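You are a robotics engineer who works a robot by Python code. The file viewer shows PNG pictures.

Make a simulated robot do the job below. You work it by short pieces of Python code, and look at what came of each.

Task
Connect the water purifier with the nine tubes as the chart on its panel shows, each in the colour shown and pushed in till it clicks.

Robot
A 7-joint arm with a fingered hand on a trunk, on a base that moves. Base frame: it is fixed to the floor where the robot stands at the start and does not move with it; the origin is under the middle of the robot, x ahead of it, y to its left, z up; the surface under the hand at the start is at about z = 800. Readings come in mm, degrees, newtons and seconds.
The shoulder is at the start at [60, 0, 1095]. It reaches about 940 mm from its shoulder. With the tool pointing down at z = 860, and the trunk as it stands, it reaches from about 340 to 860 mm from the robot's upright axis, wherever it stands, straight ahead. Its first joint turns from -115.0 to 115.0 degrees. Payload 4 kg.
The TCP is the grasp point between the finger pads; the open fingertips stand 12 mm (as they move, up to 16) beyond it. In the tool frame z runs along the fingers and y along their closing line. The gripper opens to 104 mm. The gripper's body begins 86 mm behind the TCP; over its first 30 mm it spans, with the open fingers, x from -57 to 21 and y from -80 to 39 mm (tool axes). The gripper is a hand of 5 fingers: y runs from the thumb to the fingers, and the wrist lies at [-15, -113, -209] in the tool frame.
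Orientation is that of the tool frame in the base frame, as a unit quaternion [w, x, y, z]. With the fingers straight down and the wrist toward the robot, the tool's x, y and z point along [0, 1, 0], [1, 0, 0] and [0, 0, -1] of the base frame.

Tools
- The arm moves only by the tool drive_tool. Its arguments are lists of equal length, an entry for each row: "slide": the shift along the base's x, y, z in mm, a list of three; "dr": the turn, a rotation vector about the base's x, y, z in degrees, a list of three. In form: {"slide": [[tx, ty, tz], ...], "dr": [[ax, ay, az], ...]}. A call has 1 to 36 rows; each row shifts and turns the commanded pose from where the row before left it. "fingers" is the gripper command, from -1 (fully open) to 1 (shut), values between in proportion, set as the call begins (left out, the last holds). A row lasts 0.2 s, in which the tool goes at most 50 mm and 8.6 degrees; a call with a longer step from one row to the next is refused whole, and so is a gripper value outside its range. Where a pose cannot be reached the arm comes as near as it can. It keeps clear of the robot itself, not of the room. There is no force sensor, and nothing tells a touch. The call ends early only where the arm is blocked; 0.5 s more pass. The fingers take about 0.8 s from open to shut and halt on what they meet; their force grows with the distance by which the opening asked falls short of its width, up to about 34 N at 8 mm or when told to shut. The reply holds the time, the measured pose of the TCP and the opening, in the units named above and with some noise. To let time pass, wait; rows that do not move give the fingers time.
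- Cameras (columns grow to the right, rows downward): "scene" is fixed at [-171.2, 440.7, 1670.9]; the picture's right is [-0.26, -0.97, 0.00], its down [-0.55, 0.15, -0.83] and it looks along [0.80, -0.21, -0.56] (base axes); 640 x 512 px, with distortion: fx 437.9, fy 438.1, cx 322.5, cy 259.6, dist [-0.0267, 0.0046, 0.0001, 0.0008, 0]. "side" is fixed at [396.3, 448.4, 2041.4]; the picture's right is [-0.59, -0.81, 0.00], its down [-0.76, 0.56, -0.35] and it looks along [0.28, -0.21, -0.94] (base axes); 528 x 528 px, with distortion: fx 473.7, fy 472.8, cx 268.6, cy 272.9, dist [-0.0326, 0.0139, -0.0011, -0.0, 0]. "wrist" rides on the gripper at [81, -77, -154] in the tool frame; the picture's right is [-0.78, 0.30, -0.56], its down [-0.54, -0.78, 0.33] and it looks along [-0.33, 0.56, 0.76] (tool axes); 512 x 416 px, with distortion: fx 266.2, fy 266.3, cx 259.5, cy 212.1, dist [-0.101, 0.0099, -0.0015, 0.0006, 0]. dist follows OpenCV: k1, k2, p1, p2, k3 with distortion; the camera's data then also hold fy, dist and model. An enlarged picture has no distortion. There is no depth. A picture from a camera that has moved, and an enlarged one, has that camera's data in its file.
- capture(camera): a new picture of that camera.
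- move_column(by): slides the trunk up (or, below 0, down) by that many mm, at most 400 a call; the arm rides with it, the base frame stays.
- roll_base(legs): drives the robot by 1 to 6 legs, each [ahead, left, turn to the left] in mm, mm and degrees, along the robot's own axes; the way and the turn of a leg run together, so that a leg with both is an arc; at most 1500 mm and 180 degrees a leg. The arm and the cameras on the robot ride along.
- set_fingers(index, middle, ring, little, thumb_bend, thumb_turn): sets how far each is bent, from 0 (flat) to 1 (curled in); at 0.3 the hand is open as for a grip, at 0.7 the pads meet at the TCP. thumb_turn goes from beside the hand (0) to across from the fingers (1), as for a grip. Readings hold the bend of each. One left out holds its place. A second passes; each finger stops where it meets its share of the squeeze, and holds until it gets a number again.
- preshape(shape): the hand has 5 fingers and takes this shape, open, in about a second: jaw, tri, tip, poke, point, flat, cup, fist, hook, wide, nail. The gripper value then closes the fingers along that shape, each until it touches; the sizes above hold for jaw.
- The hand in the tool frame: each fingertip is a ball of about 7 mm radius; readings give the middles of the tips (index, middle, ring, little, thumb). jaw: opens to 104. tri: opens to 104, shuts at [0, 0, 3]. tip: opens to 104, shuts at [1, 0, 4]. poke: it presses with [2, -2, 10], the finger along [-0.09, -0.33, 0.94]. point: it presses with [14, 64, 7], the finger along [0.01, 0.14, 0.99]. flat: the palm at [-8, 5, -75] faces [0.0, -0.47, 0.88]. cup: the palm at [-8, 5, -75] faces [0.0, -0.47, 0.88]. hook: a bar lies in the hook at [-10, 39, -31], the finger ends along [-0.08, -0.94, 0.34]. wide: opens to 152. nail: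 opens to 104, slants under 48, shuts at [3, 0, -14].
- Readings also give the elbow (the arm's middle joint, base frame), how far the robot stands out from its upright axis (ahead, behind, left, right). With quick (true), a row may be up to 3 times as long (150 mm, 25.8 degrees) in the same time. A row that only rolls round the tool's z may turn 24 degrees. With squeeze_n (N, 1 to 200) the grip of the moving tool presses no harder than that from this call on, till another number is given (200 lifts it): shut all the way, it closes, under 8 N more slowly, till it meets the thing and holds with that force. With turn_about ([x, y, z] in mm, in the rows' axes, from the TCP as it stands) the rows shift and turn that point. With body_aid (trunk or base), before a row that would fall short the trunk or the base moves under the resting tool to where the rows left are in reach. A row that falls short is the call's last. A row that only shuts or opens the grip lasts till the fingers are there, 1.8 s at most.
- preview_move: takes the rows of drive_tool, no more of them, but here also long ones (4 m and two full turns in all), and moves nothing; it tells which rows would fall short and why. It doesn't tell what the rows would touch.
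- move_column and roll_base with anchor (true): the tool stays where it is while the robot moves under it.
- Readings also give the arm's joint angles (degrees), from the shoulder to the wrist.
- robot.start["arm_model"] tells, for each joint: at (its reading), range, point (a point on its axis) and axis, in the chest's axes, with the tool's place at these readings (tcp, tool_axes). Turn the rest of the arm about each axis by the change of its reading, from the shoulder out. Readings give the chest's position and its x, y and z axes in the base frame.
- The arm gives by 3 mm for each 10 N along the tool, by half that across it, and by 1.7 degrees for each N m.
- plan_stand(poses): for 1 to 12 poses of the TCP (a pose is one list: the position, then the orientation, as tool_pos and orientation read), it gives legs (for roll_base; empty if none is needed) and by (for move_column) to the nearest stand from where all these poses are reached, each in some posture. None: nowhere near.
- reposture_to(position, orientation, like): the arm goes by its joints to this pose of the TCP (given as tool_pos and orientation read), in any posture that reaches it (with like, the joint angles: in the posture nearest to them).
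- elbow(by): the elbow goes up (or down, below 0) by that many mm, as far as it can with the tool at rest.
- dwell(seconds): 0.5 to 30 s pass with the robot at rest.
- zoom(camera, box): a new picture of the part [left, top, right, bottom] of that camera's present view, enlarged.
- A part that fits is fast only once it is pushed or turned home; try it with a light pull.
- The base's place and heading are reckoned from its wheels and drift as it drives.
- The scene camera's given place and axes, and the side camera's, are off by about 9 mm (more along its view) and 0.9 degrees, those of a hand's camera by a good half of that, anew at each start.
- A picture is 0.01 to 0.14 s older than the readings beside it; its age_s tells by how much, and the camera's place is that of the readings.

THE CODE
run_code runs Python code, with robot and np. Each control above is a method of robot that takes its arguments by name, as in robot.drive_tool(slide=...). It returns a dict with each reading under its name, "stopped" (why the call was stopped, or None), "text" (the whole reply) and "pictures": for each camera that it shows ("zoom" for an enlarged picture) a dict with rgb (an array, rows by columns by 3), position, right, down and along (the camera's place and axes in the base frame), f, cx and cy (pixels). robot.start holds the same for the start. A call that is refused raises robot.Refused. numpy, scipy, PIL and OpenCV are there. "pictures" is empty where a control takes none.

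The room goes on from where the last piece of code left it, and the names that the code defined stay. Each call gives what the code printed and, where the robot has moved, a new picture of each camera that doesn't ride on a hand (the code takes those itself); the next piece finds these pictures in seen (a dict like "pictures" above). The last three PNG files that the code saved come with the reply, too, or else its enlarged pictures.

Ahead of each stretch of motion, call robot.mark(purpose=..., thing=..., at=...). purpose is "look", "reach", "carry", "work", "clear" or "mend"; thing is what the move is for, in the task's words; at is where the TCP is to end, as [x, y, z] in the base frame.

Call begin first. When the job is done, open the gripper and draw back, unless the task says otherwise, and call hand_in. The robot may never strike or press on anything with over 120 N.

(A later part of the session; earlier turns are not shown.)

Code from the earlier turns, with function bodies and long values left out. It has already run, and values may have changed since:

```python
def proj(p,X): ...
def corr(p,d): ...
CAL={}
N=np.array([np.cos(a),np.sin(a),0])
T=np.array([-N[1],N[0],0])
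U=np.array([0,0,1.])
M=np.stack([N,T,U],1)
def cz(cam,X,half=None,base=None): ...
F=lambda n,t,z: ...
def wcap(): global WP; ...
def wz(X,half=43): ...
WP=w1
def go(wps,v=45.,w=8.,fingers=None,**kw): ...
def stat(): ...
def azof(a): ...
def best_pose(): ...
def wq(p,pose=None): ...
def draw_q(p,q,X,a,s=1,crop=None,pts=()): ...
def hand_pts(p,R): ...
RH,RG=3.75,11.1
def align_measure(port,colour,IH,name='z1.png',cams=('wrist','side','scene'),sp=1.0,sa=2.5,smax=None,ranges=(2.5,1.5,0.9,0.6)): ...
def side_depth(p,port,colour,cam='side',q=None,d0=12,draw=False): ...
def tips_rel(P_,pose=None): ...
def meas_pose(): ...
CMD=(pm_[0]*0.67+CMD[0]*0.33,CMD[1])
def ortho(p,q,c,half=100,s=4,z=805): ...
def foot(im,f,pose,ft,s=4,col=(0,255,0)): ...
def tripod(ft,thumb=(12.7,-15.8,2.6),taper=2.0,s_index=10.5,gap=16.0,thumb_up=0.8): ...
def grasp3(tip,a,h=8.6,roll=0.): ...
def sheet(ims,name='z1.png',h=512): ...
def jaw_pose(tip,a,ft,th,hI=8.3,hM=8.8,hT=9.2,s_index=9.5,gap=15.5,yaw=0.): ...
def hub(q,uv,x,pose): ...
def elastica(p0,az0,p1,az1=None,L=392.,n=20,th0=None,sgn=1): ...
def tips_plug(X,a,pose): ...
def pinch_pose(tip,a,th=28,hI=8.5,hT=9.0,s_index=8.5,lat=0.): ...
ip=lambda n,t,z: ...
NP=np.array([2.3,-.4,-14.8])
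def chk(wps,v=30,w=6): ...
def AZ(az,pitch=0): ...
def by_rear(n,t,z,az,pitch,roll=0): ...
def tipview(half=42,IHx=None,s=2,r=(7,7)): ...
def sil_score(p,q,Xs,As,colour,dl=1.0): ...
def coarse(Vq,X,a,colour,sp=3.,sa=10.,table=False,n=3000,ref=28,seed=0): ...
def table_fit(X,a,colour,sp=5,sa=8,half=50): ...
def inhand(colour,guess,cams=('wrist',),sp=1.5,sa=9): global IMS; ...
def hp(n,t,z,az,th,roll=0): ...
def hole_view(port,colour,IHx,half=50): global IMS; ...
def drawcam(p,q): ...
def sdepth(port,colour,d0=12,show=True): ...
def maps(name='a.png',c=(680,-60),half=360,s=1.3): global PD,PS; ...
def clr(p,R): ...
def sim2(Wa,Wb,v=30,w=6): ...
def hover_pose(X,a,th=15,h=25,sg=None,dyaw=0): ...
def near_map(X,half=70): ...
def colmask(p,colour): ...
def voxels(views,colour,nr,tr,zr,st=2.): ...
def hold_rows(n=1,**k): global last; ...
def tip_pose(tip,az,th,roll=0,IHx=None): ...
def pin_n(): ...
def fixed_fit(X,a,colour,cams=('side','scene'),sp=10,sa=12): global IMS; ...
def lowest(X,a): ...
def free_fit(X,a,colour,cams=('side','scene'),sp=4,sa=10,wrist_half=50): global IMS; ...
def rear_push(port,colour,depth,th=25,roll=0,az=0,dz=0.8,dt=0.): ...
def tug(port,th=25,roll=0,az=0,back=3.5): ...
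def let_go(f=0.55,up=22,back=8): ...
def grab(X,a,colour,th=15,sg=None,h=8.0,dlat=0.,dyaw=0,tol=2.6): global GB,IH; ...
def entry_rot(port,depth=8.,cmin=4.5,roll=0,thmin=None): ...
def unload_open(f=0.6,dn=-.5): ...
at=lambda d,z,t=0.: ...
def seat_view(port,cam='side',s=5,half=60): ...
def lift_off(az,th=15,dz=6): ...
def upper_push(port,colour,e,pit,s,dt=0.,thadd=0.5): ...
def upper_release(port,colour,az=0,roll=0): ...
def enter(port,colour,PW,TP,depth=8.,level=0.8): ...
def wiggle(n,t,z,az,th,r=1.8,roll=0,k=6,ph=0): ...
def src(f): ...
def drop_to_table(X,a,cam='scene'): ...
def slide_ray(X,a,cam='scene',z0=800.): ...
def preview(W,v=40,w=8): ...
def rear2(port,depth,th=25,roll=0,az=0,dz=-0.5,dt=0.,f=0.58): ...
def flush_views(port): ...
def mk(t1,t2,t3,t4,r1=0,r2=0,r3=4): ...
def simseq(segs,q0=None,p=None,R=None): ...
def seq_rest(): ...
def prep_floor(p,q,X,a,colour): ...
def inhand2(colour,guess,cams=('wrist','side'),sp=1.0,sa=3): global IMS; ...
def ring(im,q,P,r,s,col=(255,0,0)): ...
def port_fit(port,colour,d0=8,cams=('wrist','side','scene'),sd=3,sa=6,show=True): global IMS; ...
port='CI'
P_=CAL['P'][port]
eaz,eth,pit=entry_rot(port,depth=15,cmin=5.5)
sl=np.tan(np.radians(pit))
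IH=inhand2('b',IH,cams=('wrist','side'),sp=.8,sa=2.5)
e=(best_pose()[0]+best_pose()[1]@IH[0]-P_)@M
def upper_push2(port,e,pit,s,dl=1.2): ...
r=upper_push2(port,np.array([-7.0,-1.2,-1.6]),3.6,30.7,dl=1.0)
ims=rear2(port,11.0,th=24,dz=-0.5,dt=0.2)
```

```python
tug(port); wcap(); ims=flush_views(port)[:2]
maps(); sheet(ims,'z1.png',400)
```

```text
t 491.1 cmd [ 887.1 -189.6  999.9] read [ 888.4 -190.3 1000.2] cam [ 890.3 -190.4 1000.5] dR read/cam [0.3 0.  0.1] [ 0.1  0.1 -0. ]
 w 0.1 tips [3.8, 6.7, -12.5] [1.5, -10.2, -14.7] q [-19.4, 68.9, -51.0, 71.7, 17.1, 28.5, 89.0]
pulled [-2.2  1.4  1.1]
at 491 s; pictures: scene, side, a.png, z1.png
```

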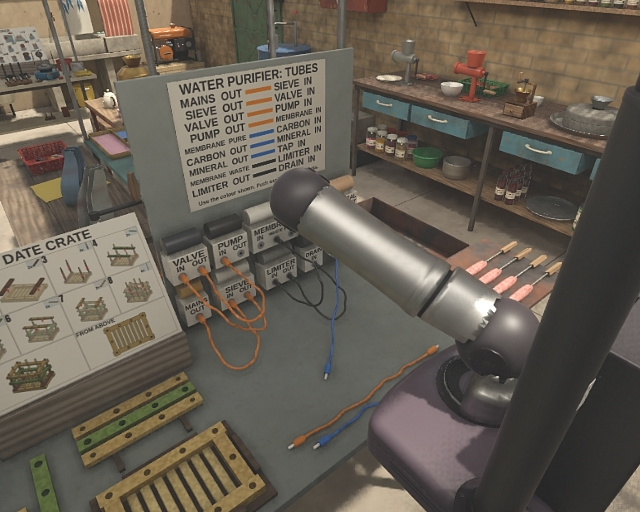

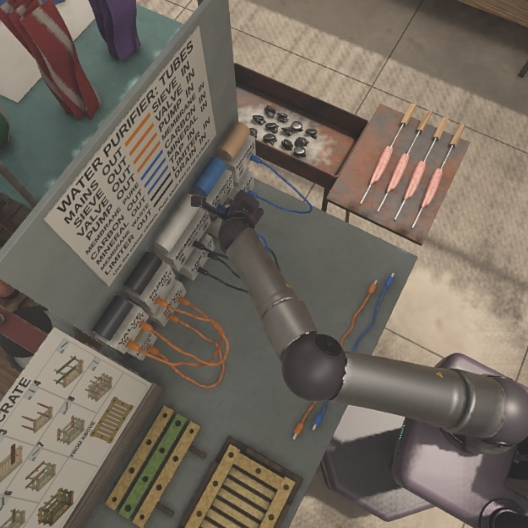

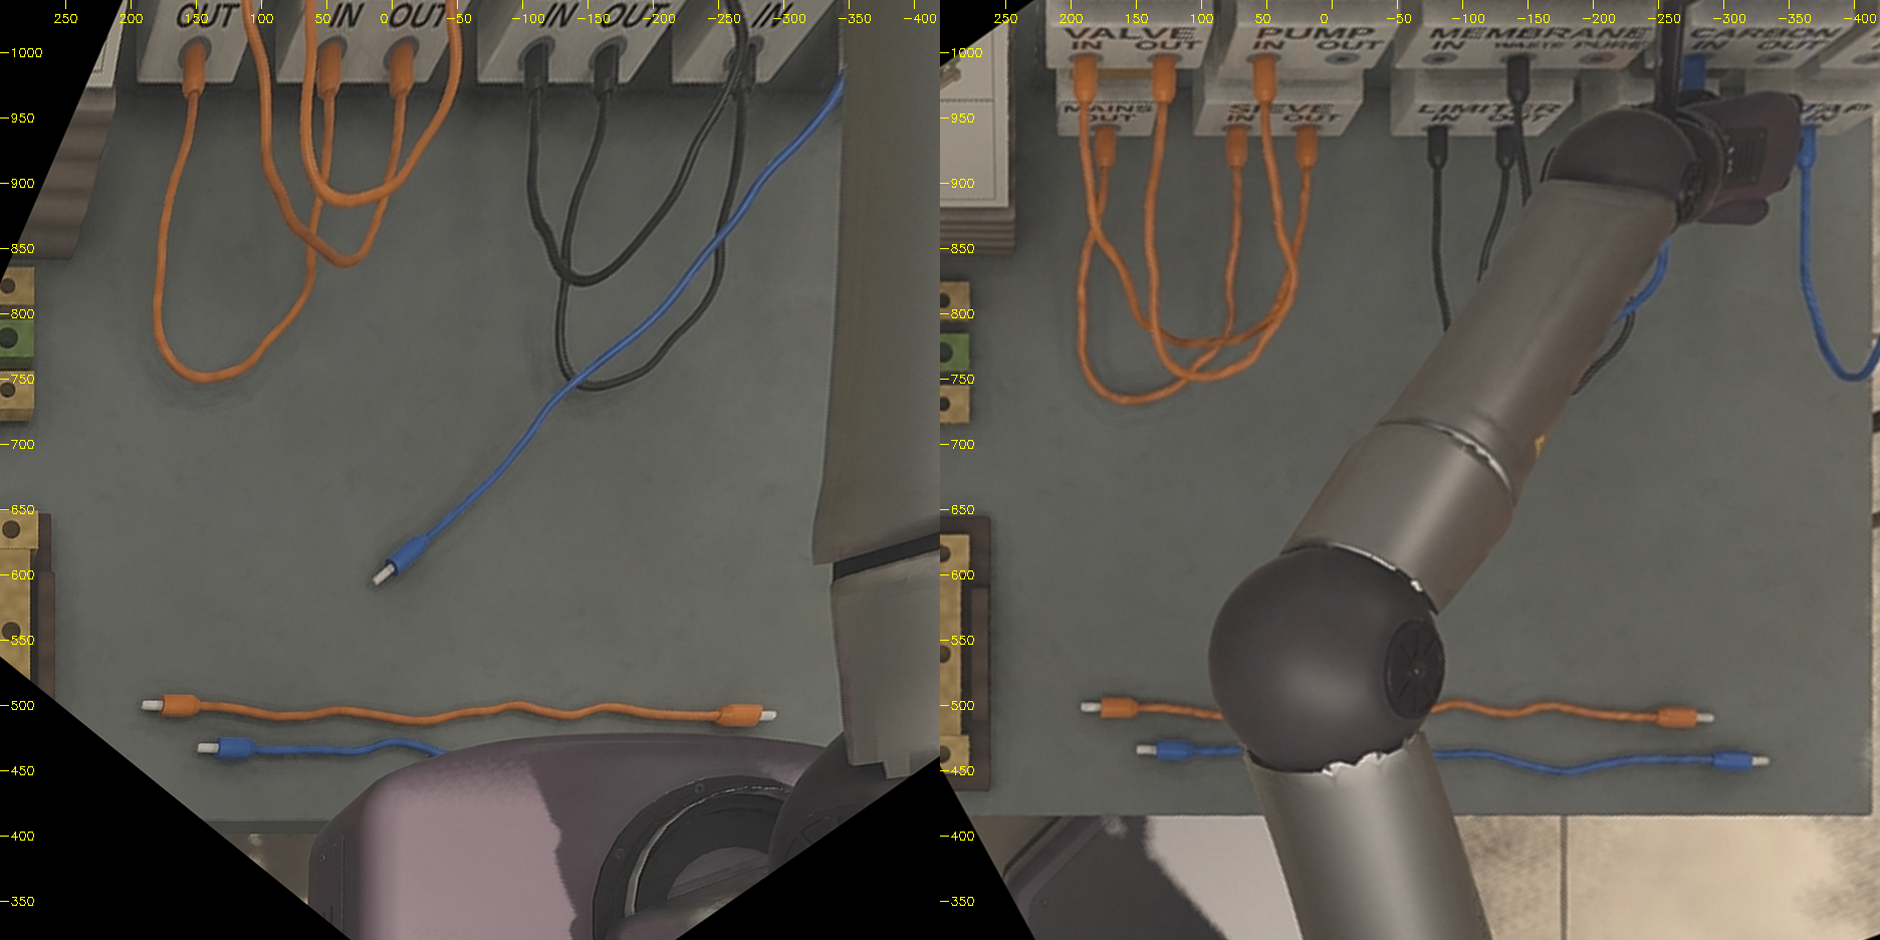

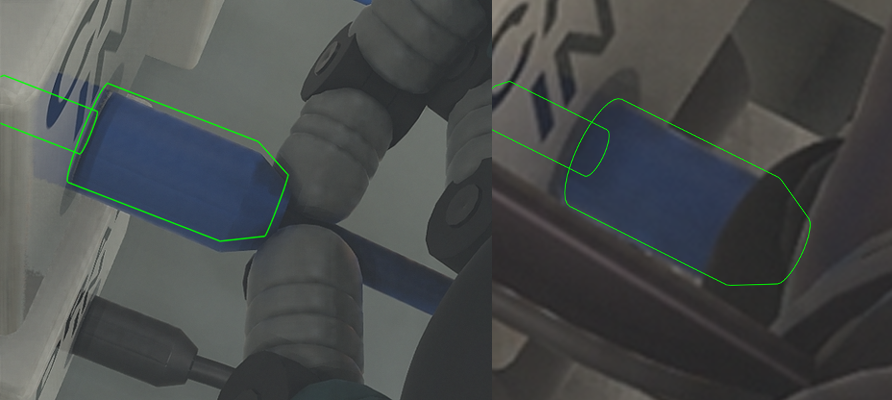

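```python
X=F(594,13,804); a=AZ(130)*np.cos(np.radians(12))-U*np.sin(np.radians(12))
XB,aB=free_fit(X,a,'b',cams=('scene',),sp=4,sa=10); i0=IMS[0]
XB=slide_ray(XB,aB,'scene',801); print(XB@M)
c=pin_n(); g=(XB-32*aB)@M; az=azof(aB)
W=[hp(c[0]-9,c[1],c[2]+26,0,24),hp(835,-178,1062,12,23),hp(760,-140,1062,42,20),hp(680,-75,1010,82,16),hp(g[0]+6,g[1]-10,905,az-10,12),hover_pose(XB,aB,10,45,32)]
Q=chk(W,40,7.5); print(Q[::2]); r=preview(W+[hover_pose(XB,aB,10,10,32)],40,7.5)
sheet([i0],'a.png',500)
```

```text
plug [594.2  13.1 805. ] az 128.6 pitch -10.0 lowest 800.5 axis z at grip 810.4 [(50, 53)] score 32
[593.9  13.4 805.6]
clearance {'cam': 60, 'wrist': 120, 'flange': 64, 'thumb': 41} end q [ 63.  81.  47. 111. -80.   9.  -5.] min|J6| 1.0 margin [49. 49. 95. 32. 84. 86. 84.] maxstep 10.0
[[-20.4  66.8 -51.8  73.2  16.6  29.2  88.4]
 [-19.8  52.6 -44.7  89.2  12.7  16.   72.3]
 [-11.4  41.7 -31.7 100.3   6.2   4.5  57.7]
 [  4.6  33.7 -13.3 107.8  -3.8  -1.8  46.1]
 [ 23.4  31.1   6.6 113.5 -16.8  -5.6  38.8]
 [ 38.6  34.   22.2 117.3 -31.   -7.9  33.7]
 [ 49.3  40.1  33.  119.2 -44.8  -7.6  28.3]
 [ 55.1  47.9  38.4 120.5 -57.1  -6.9  21.6]
 [ 58.7  59.1  42.  119.1 -70.   -2.9  14.3]
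 [ 62.8  76.7  46.9 113.2 -79.5   7.4   0.3]]
20 every row is in reach
fingertips at the last pose, as now bent (base frame): [[562.0, 256.0, 809.0], [577.0, 239.0, 852.0], [592.0, 230.0, 856.0], [603.0, 224.0, 859.0], [557.0, 240.0, 811.0]]
at 491 s; pictures: scene, side, a.png
```

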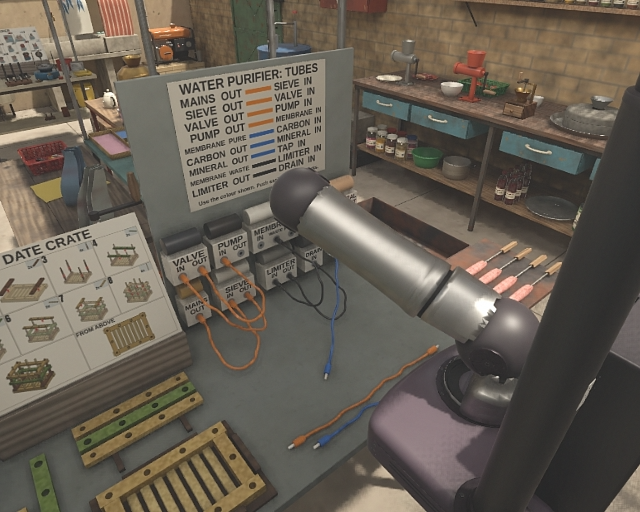

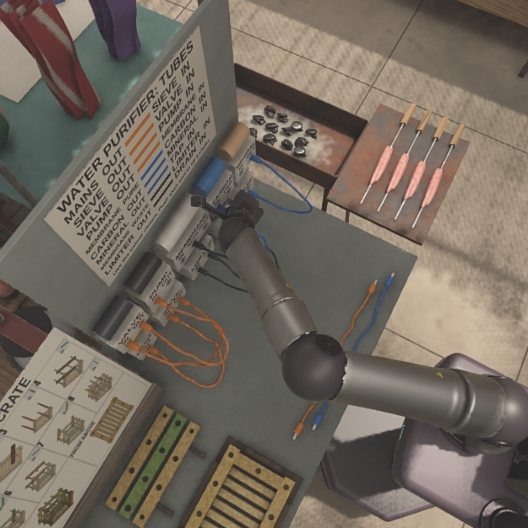

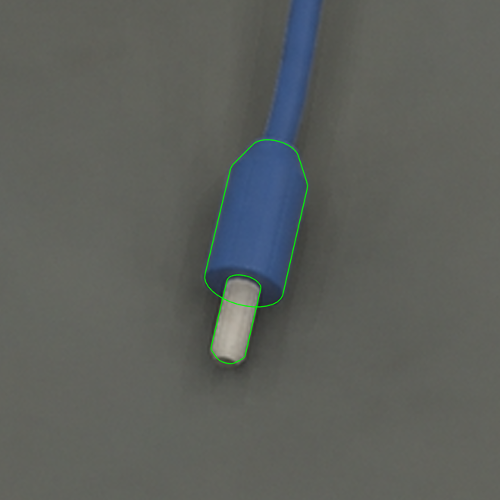

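```python
robot.mark(purpose='clear',thing='blue tube at CARBON IN',at=list(map(float,W[0][0])))
w0=let_go(up=26,back=9)
robot.mark(purpose='reach',thing='blue tube (MEMBRANE PURE to CARBON IN), free plug',at=list(map(float,hover_pose(XB,aB,10,10,32)[0])))
go([w0]+W[1:],v=38,w=7); stat(); wcap()
X2,a2=free_fit(XB,aB,'b',cams=('wrist','side','scene'),sp=4,sa=8)
sheet(IMS+seat_view('CI')[1:],'a.png',450)
print(sdepth('CI','b',14.5)[0])
```

```text
t 498.5 cmd [613.7 -10.8 830. ] read [614.  -13.  832.8] cam [614.6 -12.9 831.9] dR read/cam [-0.1  0.5  0. ] [-0.2  0.5 -0.1]
 w 24.2 tips [2.7, 19.3, -14.5] [2.3, -19.7, -15.9] q [61.5, 78.9, 45.9, 110.8, -71.1, 8.2, -11.4]
plug [593.5  13.3 802.7] az 127.0 pitch -15.7 lowest 799.8 axis z at grip 811.1 [(118, 134), (55, 55), (48, 54)] score 95
  side depth (array([15.2, -0.1, -0.1]), -0.0, [(37, 39)])
15.164992650403176
at 499 s; pictures: scene, side, a.png
```

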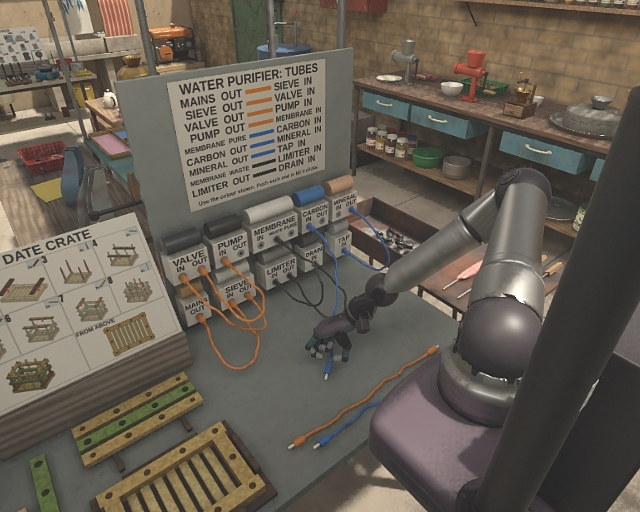

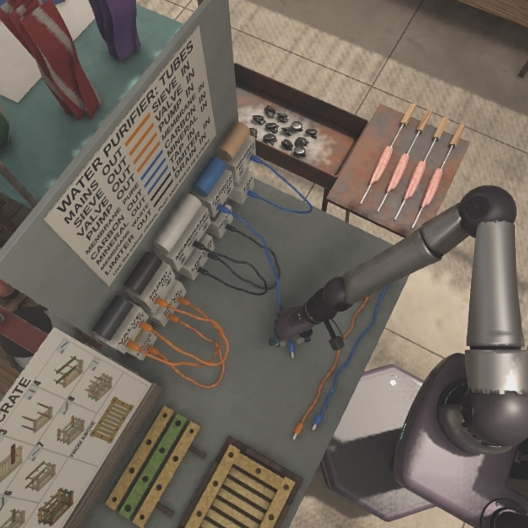

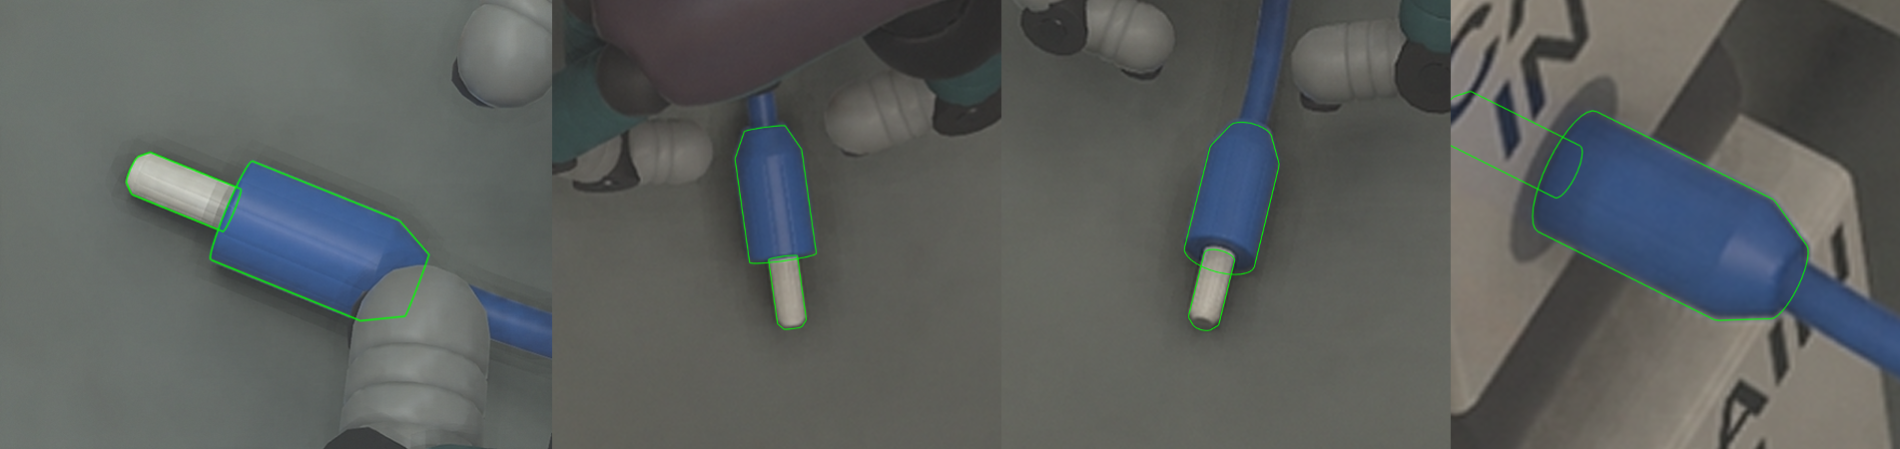

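```python
az=azof(a2); g=(X2-32*a2)@M
r=grab(X2,a2,'b',th=9,sg=32,h=9.8,tol=3.2)
port='MP'; P_=CAL['P'][port]; Pt=P_@M
W=[hp(g[0]+14,g[1]-12,850,az-5,13),hp(658,-44,925,102,21),hp(703,-74,1005,72,27,4),hp(773,-106,1042,38,30,8),hp(835,-124,1030,12,28,10),hp(867,Pt[1],1014,0,26,10)]
Q=chk(W,21,5.5); print(Q[::4])
sheet(IMS+[WP['rgb']],'a.png',500)
```

```text
down at [614.1 -12.8 811.3] tips [2.7, 19.3, -14.5] [2.3, -19.7, -15.9]
t 501.4 cmd [612.3 -11.1 794.8] read [614.7 -12.4 795.7] cam [613.7 -12.9 796.5] dR read/cam [-0.1  0.5 -0.1] [-0.   0.5 -0.2]
 w 10.1 tips [4.4, 10.7, -14.6] [2.7, -14.3, -15.2] q [52.3, 77.5, 34.2, 108.7, -70.3, -4.6, -7.3]
tip [594.1  12.3 803.7] az 128.4 pitch -13.5 | tool tip [32.  -0.9 -2.9] theta 22.7 psi -1.4 cam lead 18.8 [(128, 144)] score 32
   index [-30.3 -10.9   0. ] thumb [-31.5  14.1   0.1] middle [-55.5   3.7  28.6]
clearance {'cam': 78, 'wrist': 132, 'flange': 79, 'thumb': 55} end q [-23.  63. -46.  79.  22.  27.  88.] min|J6| 0.0 margin [47. 54. 98. 37. 93. 88. 84.] maxstep 9.0
[[ 54.   77.4  36.1 109.  -70.6  -3.2  -6.6]
 [ 64.3  72.9  48.1 111.5 -63.4   5.1   2. ]
 [ 60.8  57.6  45.  114.4 -48.8  -1.9  18.5]
 [ 50.1  44.   35.1 114.6 -30.4  -6.   32.5]
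 [ 27.5  36.5  13.6 110.3  -8.4  -5.6  43.7]
 [ -4.3  41.7 -19.4 100.3  12.4   2.9  58.3]
 [-22.2  60.  -44.1  81.8  21.7  24.1  84.2]]
at 501 s; pictures: scene, side, a.png
```

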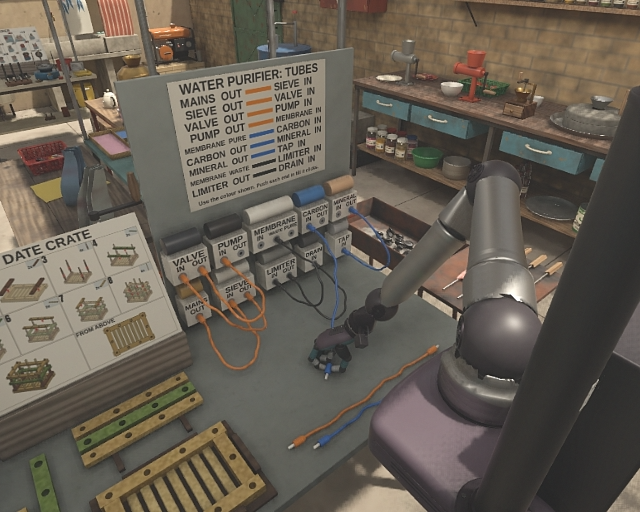

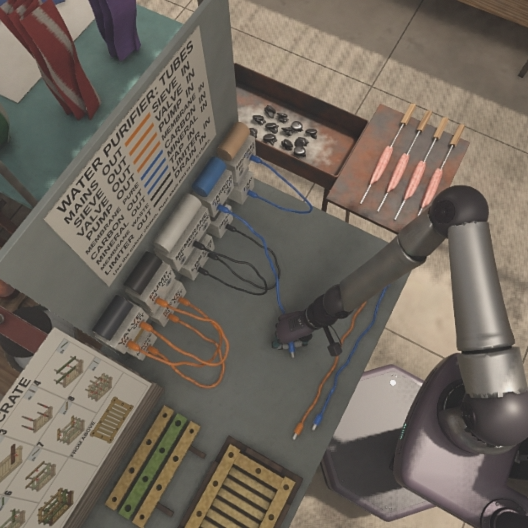

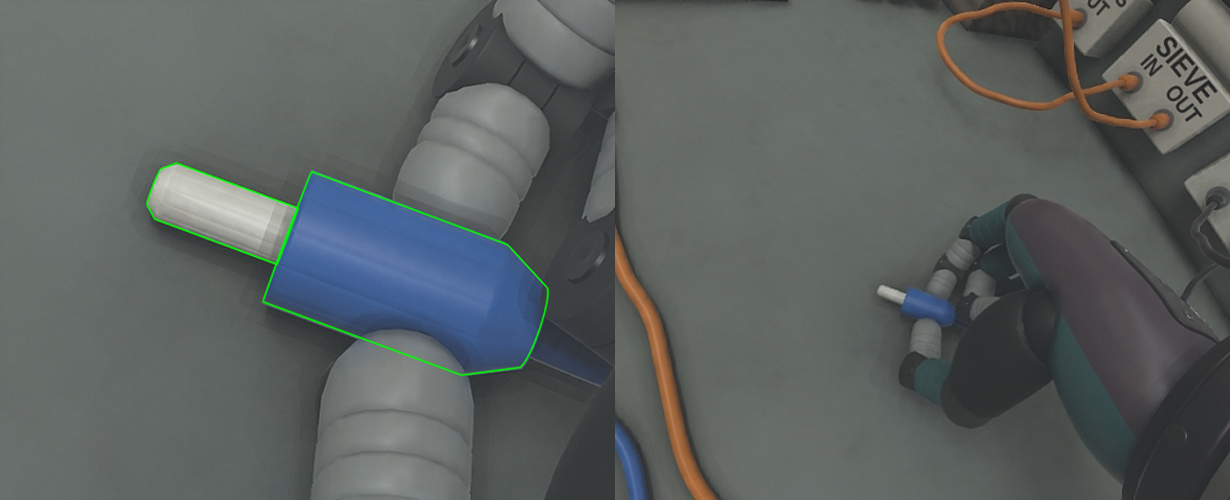

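```python
W=[hp(g[0]+14,g[1]-12,850,az-5,13),hp(658,-44,925,102,21),hp(703,-74,1005,72,27,3),hp(773,-106,1042,38,30,6),hp(835,-124,1030,12,28,7),hp(867,Pt[1],1014,0,25,7)]
robot.mark(purpose='carry',thing='blue tube to MEMBRANE PURE',at=list(map(float,W[-1][0])))
lift_off(az,9)
go(W,v=21,w=5.5,fingers=1.0,squeeze_n=26); stat(); wcap()
IH=inhand2('b',IH,cams=('wrist','side'),sp=2,sa=9)
sheet(IMS+[WP['rgb']],'a.png',500)
```

```text
t 508.6 cmd [ 871.2 -125.9  999.7] read [ 871.7 -126.  1000.5] cam [ 873.5 -125.5 1000.8] dR read/cam [ 0.4 -0.2  0.2] [ 0.3 -0.2  0.1]
 w 7.2 tips [4.6, 9.6, -14.0] [3.0, -13.7, -15.8] q [-25.2, 64.3, -49.8, 78.6, 23.8, 28.4, 86.7]
tip [ 899.3 -127.4 1017. ] az 0.8 pitch 1.7 | tool tip [31.7 -0.5 -3.6] theta 23.6 psi -0.9 [(120, 144), (7, 57)] score 28
   index [-29.1  -9.6  -1.4] thumb [-31.   13.7  -0.3]
at 509 s; pictures: scene, side, a.png
```

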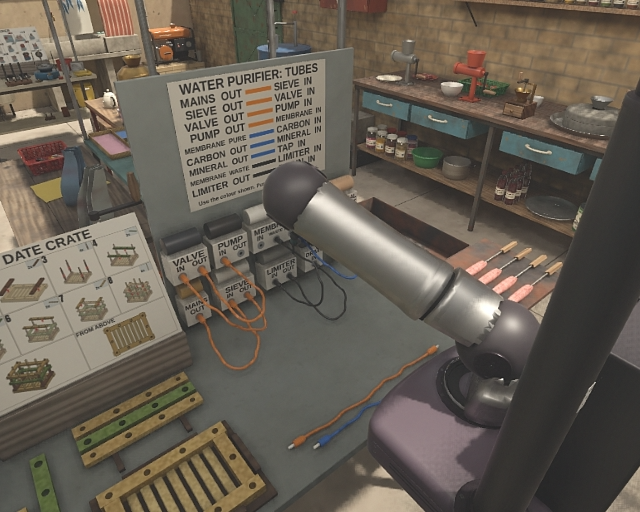

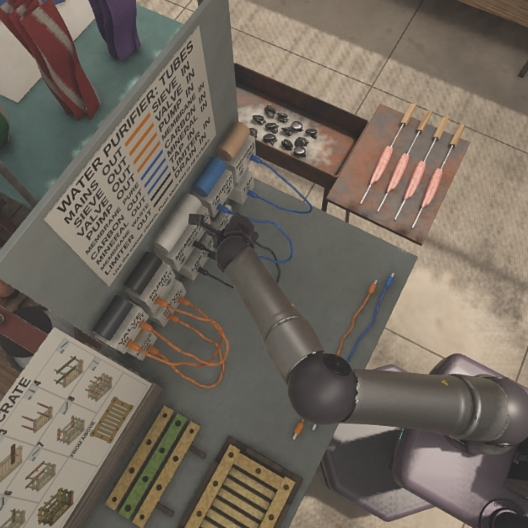

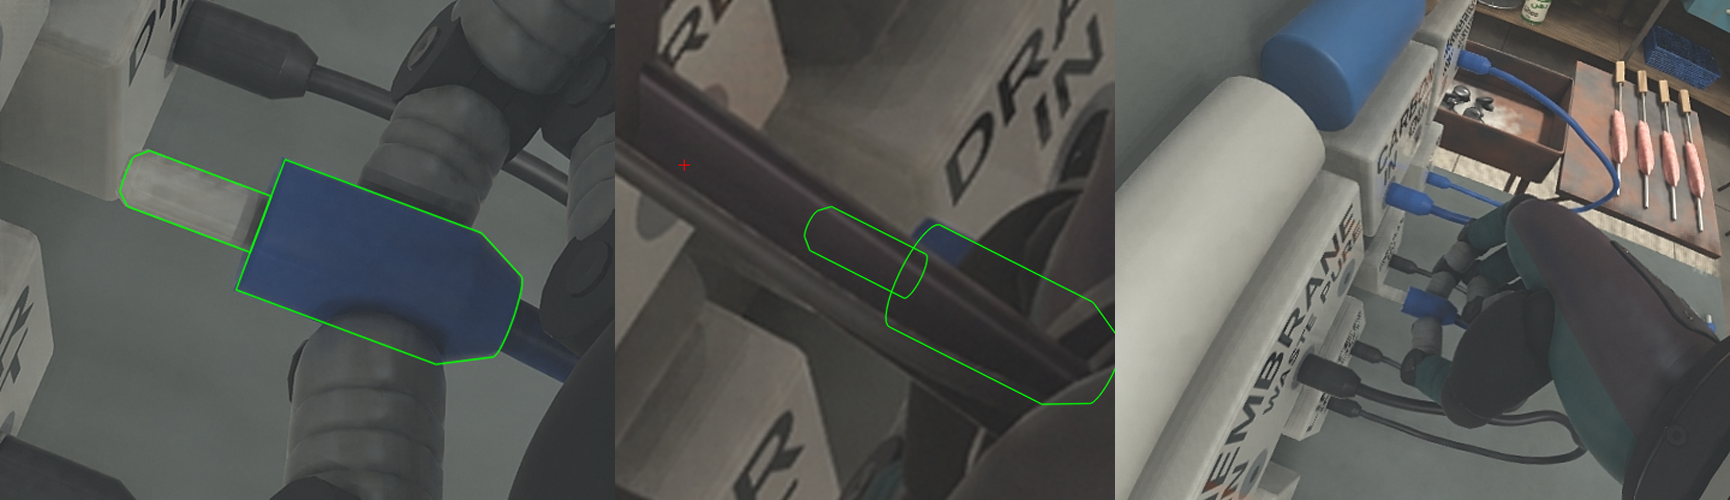

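```python
eaz,eth,pit=entry_rot(port,depth=10,cmin=5.5,roll=7); sl=np.tan(np.radians(pit))
go([tip_pose(P_+F(-7.5,0,-7*sl),eaz,eth,7)],v=7); stat(); wcap()
IH=inhand2('b',IH,cams=('wrist','side'),sp=.8,sa=2.5)
e=(best_pose()[0]+best_pose()[1]@IH[0]-P_)@M; print('e',e)
IH2,PW,TP=align_measure(port,'b',IH,cams=('wrist','side'))
```

```text
entry az -0.7 tilt 25.1 plug pitch 1.6 {'cam': 44, 'wrist': 101, 'flange': 46, 'thumb': 24}
t 509.5 cmd [ 884.1 -125.4  998.5] read [ 883.8 -125.3  998.8] cam [ 884.6 -125.5  999.7] dR read/cam [ 0.2 -0.1  0. ] [ 0.2  0.  -0.2]
 w 7.1 tips [4.6, 9.6, -14.0] [3.0, -13.7, -15.8] q [-24.5, 66.1, -50.5, 75.0, 23.8, 30.9, 88.4]
tip [ 911.4 -127.6 1016.3] az -0.8 pitch 1.8 | tool tip [32.  -0.3 -4.2] theta 23.3 psi -0.2 [(125, 144), (3, 57)] score 23
   index [-29.1  -9.8  -1.8] thumb [-31.2  13.5  -0.8]
e [-7.4 -0.3  0.9]
wrist port None | side port None | 
 tip-port (n,t,z) [-7.3 -0.3  1. ] az -0.7 pitch 1.8 predicted [-7.4 -0.3  0.9] [(122, 144)]
at 510 s; pictures: scene, side, z1.png
```

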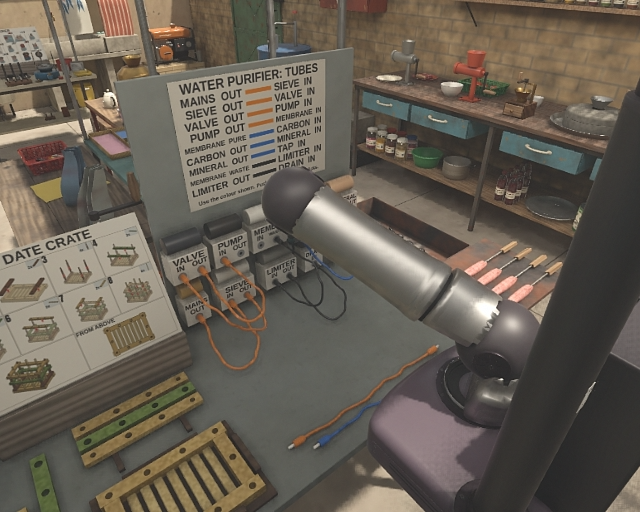

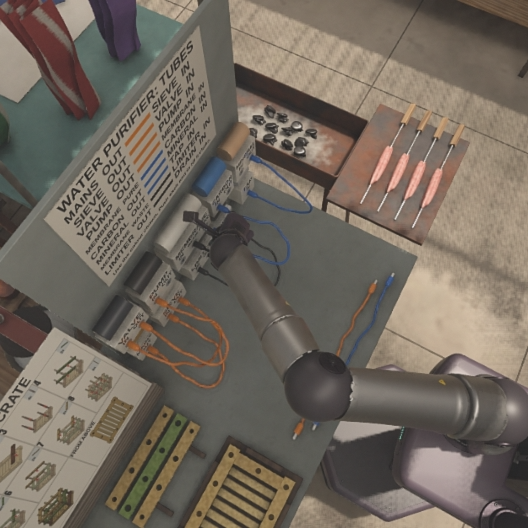

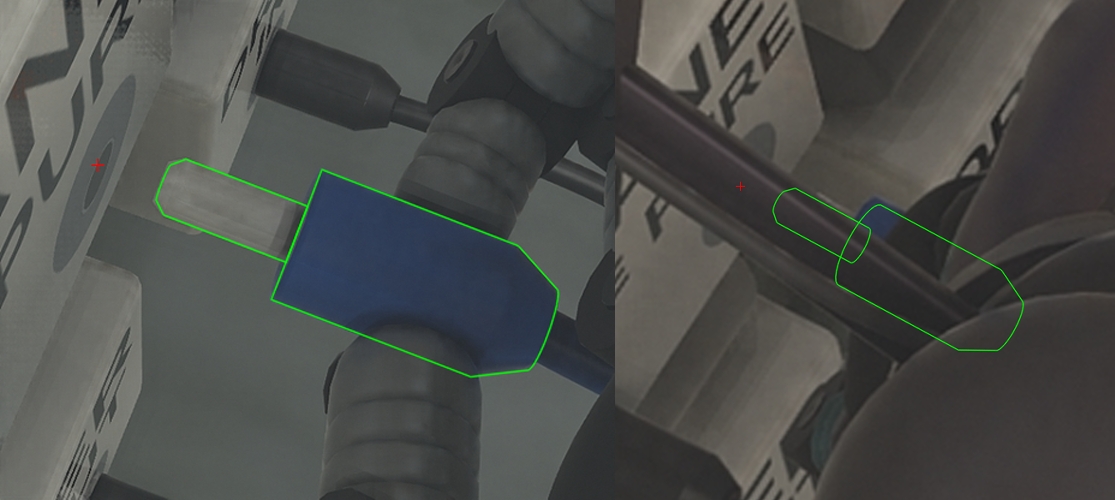

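```python
def enter2(port,e,pit,s=30.5,dl=0.8,depth=10.):
    sl=np.tan(np.radians(pit)); base=CMD[0].copy(); R=CMD[1]; off=(best_pose()[0]-CMD[0])@M
    at=lambda d,t,z:(base+F(d-e[0],t-e[1],z-e[2]),R)
    W=[at(-2,0,-2*sl+.2),at(3.5,dl*.4,2*sl+.3),at(depth,dl,(s-3)*sl*.8+.3)]
    print('cam clr %.1f'%clr(*W[-1])['cam']); go(W,v=4,w=2); stat(); wcap(); c=pin_n(); cc=(CMD[0]+R@NP)@M; print('pinch',c,'lag',cc-c,'was',-off*1.5)
robot.mark(purpose='work',thing='blue tube into MEMBRANE PURE',at=list(map(float,CMD[0]+N*17)))
enter2(port,np.array([-7.2,-1.3,0.8]),1.8,30.2)
b=port_fit(port,'b',9,cams=('wrist','side'),sa=3); sheet(IMS,'a.png',560)
```

```text
cam clr 44.6
t 511.1 cmd [ 901.3 -123.3  998.7] read [ 893.8 -128.3  997.4] cam [ 893.9 -128.2  996.7] dR read/cam [ 0.3  0.2 -0.2] [ 0.3  0.2 -0.4]
 w 7.0 tips [4.6, 9.6, -14.0] [1.0, -11.7, -15.8] q [-23.3, 67.9, -50.6, 71.4, 23.8, 32.9, 89.4]
pinch [ 889.7 -129.6 1011.4] lag [7.4 5.1 1.6] was [-0.1  0.  -0.7]
depth 1.7 az 3.6 pitch 2.0 off [ 0.6 -0.4] score 18
at 511 s; pictures: scene, side, a.png
```

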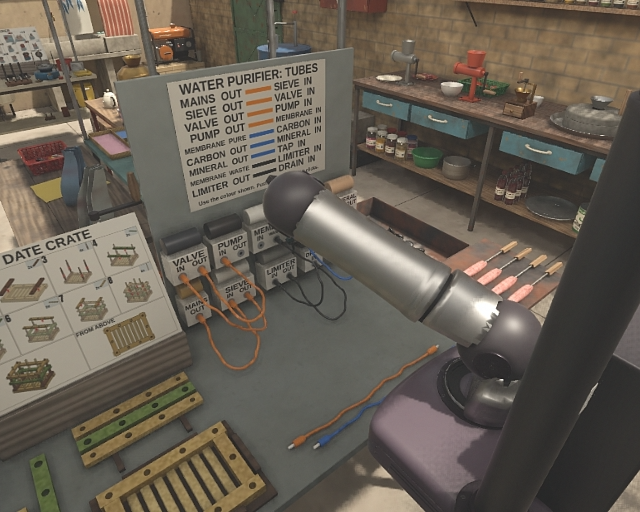

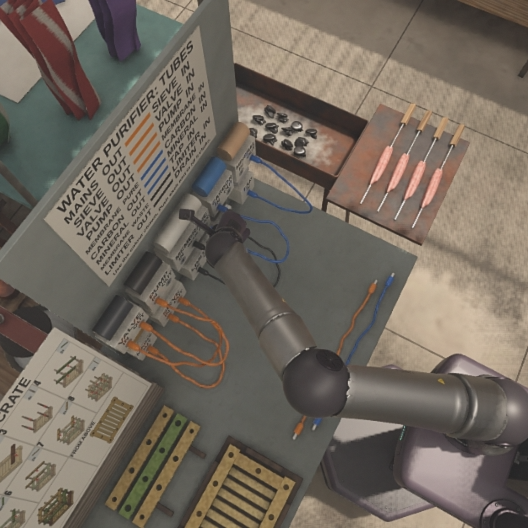

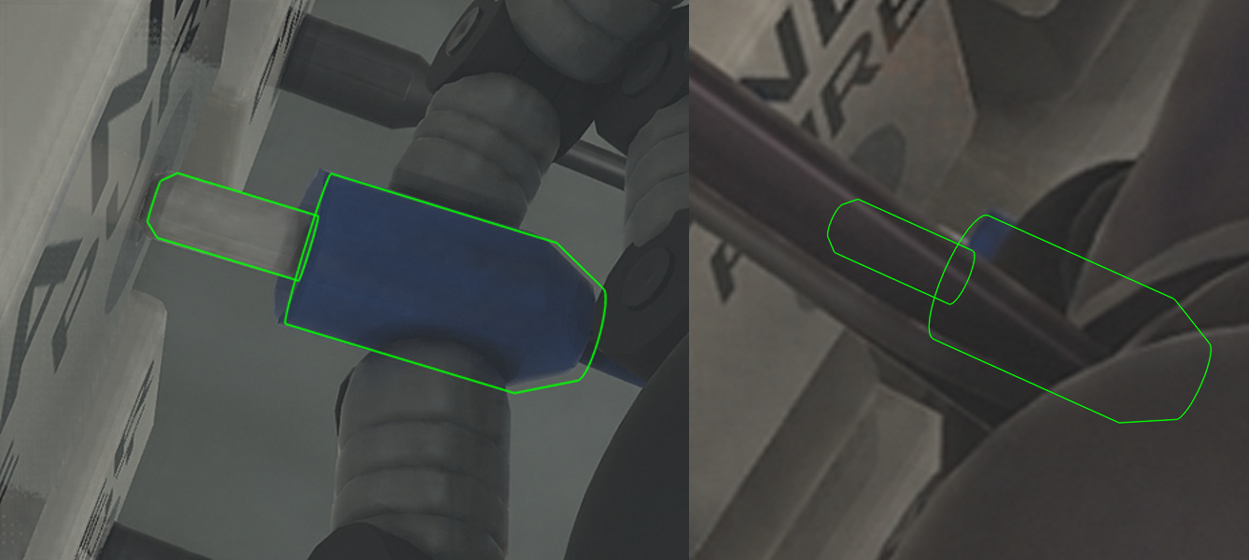

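```python
PMW=CAL['P']['MW']; print(PMW@M,P_@M)
p=wz(PMW-30*N-15*T,70); p3=cz('scene',PMW-25*N,30); p2=cz('side',PMW-25*N,30)
sheet([p['rgb'],p3['rgb'],p2['rgb']],'a.png',600)
```

```text
[ 918.7  -77.3 1015.4] [ 918.7 -127.3 1015.4]
at 511 s; pictures: a.png
```

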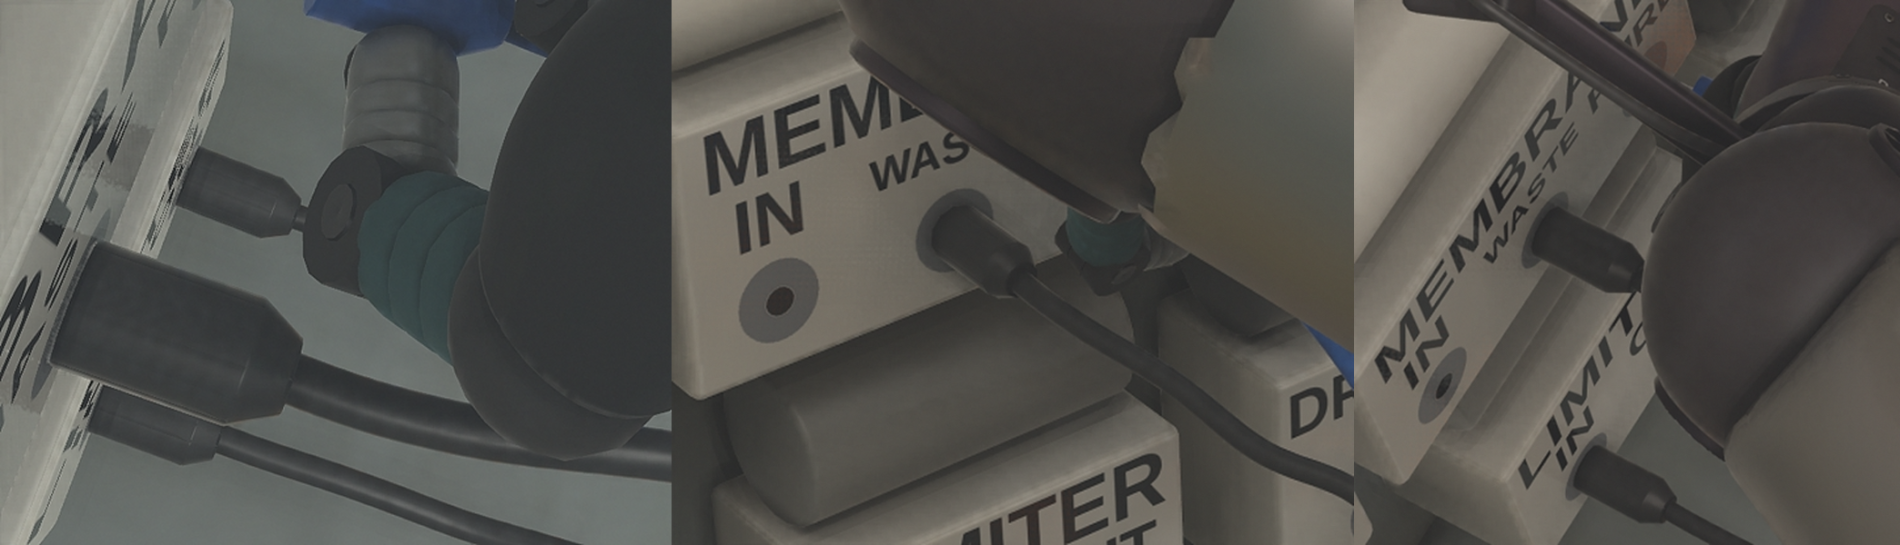

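```python
robot.mark(purpose='mend',thing='blue tube into MEMBRANE PURE',at=list(map(float,CMD[0]-N*6)))
R=CMD[1]; cc=(CMD[0]+R@NP)@M; print(cc)
go([(F(cc[0]-6.2,cc[1]-.6,cc[2])-R@NP,R)],v=4); stat(); wcap(); print(pin_n(),(CMD[0]+R@NP)@M)
b=port_fit(port,'b',2,cams=('wrist','side'),sa=3)
p=wz(P_-4*N,22)
sheet(IMS+[p['rgb']],'a.png',560)
```

```text
[ 897.1 -124.6 1013. ]
t 511.8 cmd [ 895.1 -123.9  998.7] read [ 893.7 -127.7  997.6] cam [ 894.3 -127.4  999.7] dR read/cam [ 0.3 -0.1 -0.2] [ 0.3 -0.  -0.3]
 w 6.9 tips [4.6, 9.6, -14.0] [1.0, -11.7, -15.8] q [-23.6, 67.5, -50.5, 72.2, 23.9, 32.3, 89.2]
[ 889.8 -128.9 1013. ] [ 890.9 -125.2 1013. ]
depth 0.8 az 2.9 pitch 0.0 off [ 0.5 -0.2] score 22
at 512 s; pictures: scene, side, a.png
```

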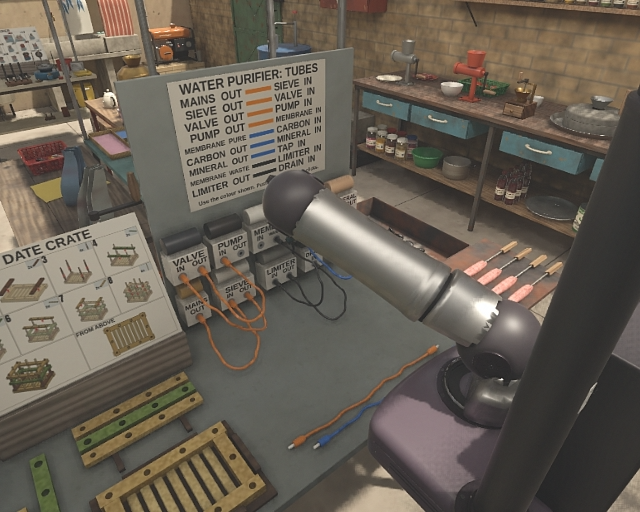

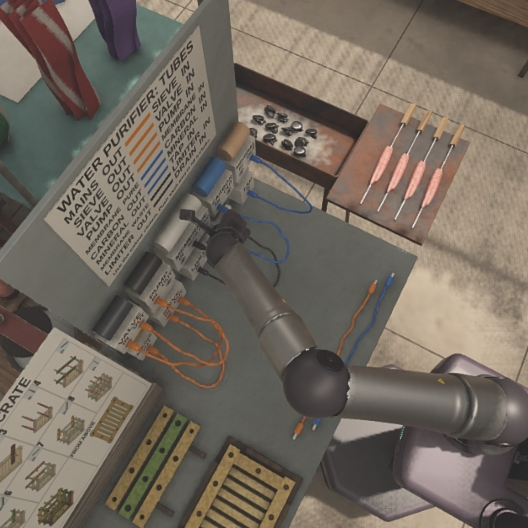

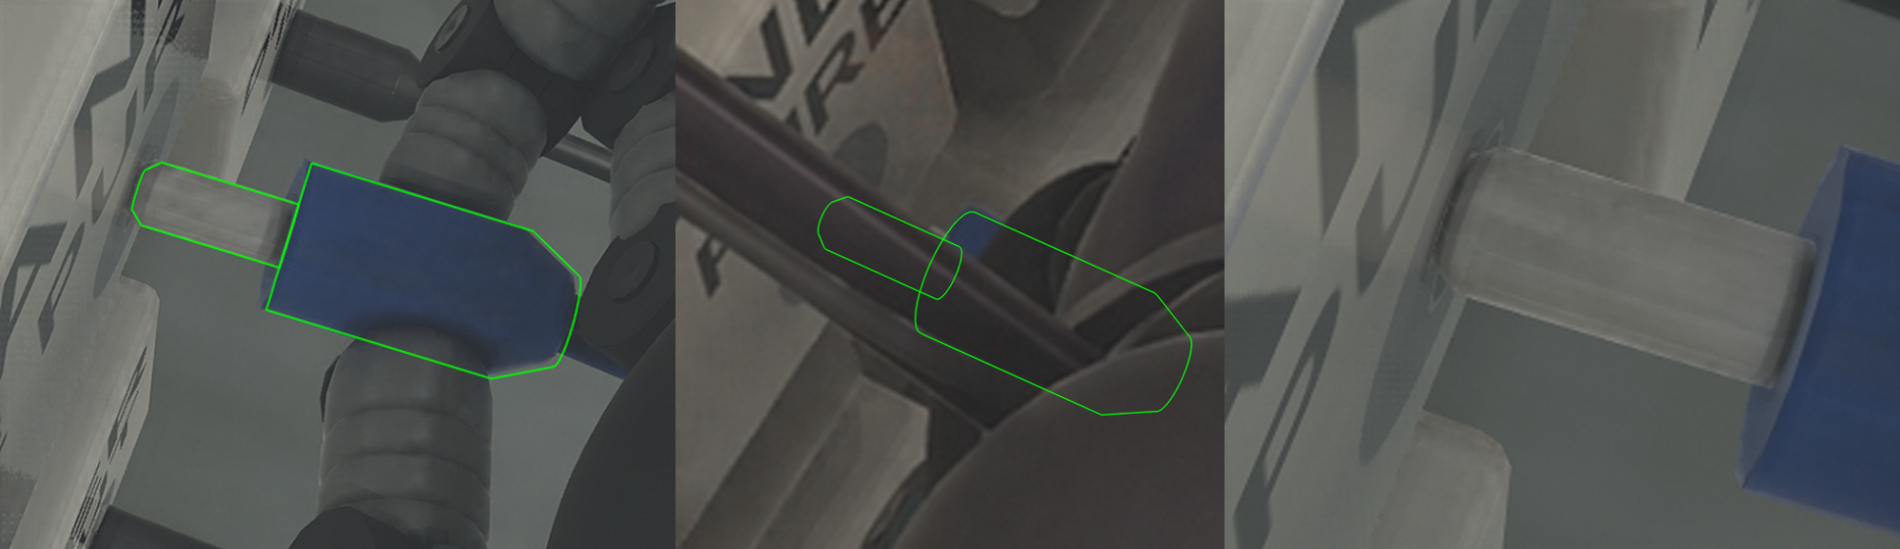

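```python
for sa_ in (5,8):
    IH3=inhand2('b',IH,cams=('wrist',),sp=1.5,sa=sa_)
    e=(best_pose()[0]+best_pose()[1]@IH3[0]-P_)@M; print('e',e)
i0=IMS[0]
pt,Rt=best_pose(); X=pt+Rt@IH3[0]; a=Rt@IH3[1]
p=wz(P_-10*N,26); q=wq(p,(pt,Rt)); im=draw_q(p,q,X,a,2); ring(im,q,P_,RH,2); ring(im,q,P_,RG,2)
p2=cz('side',P_-12*N,20); q2=corr(p2,CAL['side']); i2=draw_q(p2,q2,X,a,4); ring(i2,q2,P_,RG,4); u,v=(proj(q2,P_-12*N)*4).astype(int); i2=i2[max(v-320,0):v+320,max(u-320,0):u+320]
sheet([im,i2],'a.png',800)
d=(P_-q['position'])@M; print(d/np.linalg.norm(d),np.linalg.norm(d)); d=(P_-q2['position'])@M; print(d/np.linalg.norm(d))
```

```text
tip [ 919.5 -127.2 1013.7] az 2.9 pitch 0.1 | tool tip [29.1 -1.4 -2.9] theta 25.5 psi -3.7 [(121, 143)] score 19
   index [-27.6  -9.2  -0.7] thumb [-30.2  12.3  -0.2]
e [ 0.8  0.  -1.7]
tip [ 919.5 -127.2 1013.8] az 2.9 pitch -0.0 | tool tip [29.2 -1.4 -3. ] theta 25.6 psi -3.7 [(118, 143)] score 19
   index [-27.6  -9.2  -0.9] thumb [-30.2  12.3  -0.4]
e [ 0.7  0.1 -1.5]
[ 0.1 -0.3 -0.9] 172.82943141429138
[ 0.3 -0.3 -0.9]
at 512 s; pictures: a.png
```

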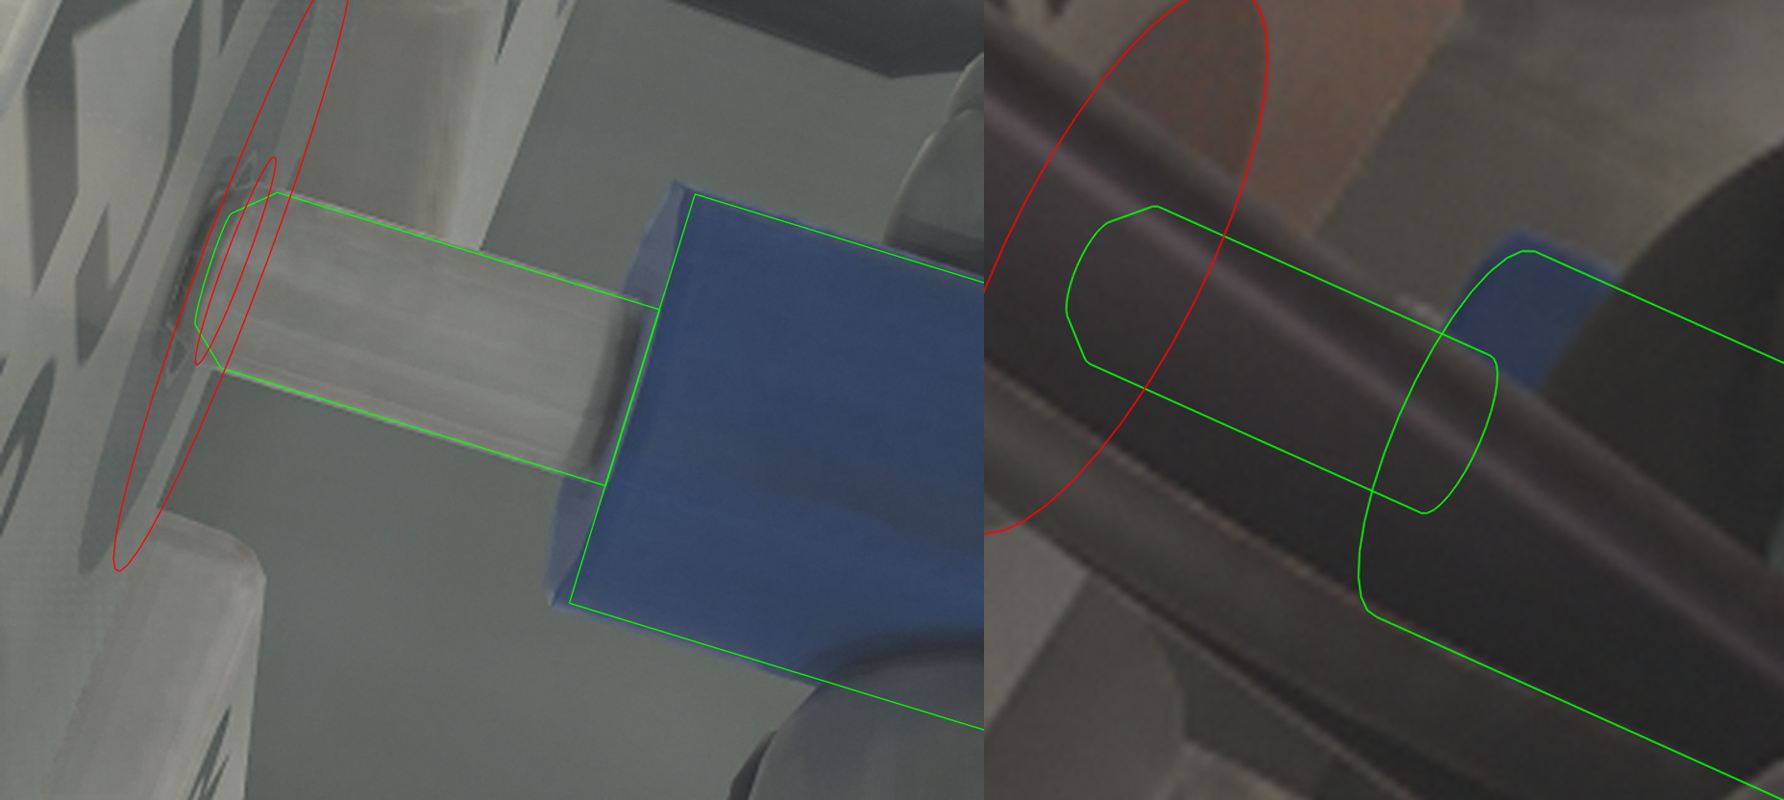

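```python
R=CMD[1]; cc=(CMD[0]+R@NP)@M
go([(F(cc[0]-3.5,cc[1]-1.0,cc[2]-.3)-R@NP,R),(F(cc[0]-5,cc[1]-1.5,cc[2]-2.2)-R@NP,R)],v=4); stat(); wcap(); print(pin_n(),(CMD[0]+R@NP)@M)
pt,Rt=best_pose()
p=wz(P_-14*N,26); q=wq(p,(pt,Rt)); im=draw_q(p,q,None,None,2); ring(im,q,P_,RH,2); ring(im,q,P_,RG,2)
p2=cz('side',P_-12*N,20); q2=corr(p2,CAL['side']); i2=draw_q(p2,q2,None,None,4); ring(i2,q2,P_,RG,4); u,v=(proj(q2,P_-12*N)*4).astype(int); i2=i2[max(v-320,0):v+320,max(u-320,0):u+320]
sheet([im,i2],'a.png',832)
```

```text
t 512.5 cmd [ 890.1 -125.4  996.5] read [ 890.7 -125.8  996.6] cam [ 891.5 -125.8  997. ] dR read/cam [ 0.3 -0.1  0. ] [ 0.4 -0.1 -0.1]
 w 7.1 tips [4.0, 8.9, -14.2] [4.0, -12.8, -15.5] q [-23.9, 67.1, -50.5, 73.1, 23.9, 31.6, 88.9]
[ 886.7 -127.3 1011.1] [ 885.9 -126.7 1010.8]
at 513 s; pictures: scene, side, a.png
```

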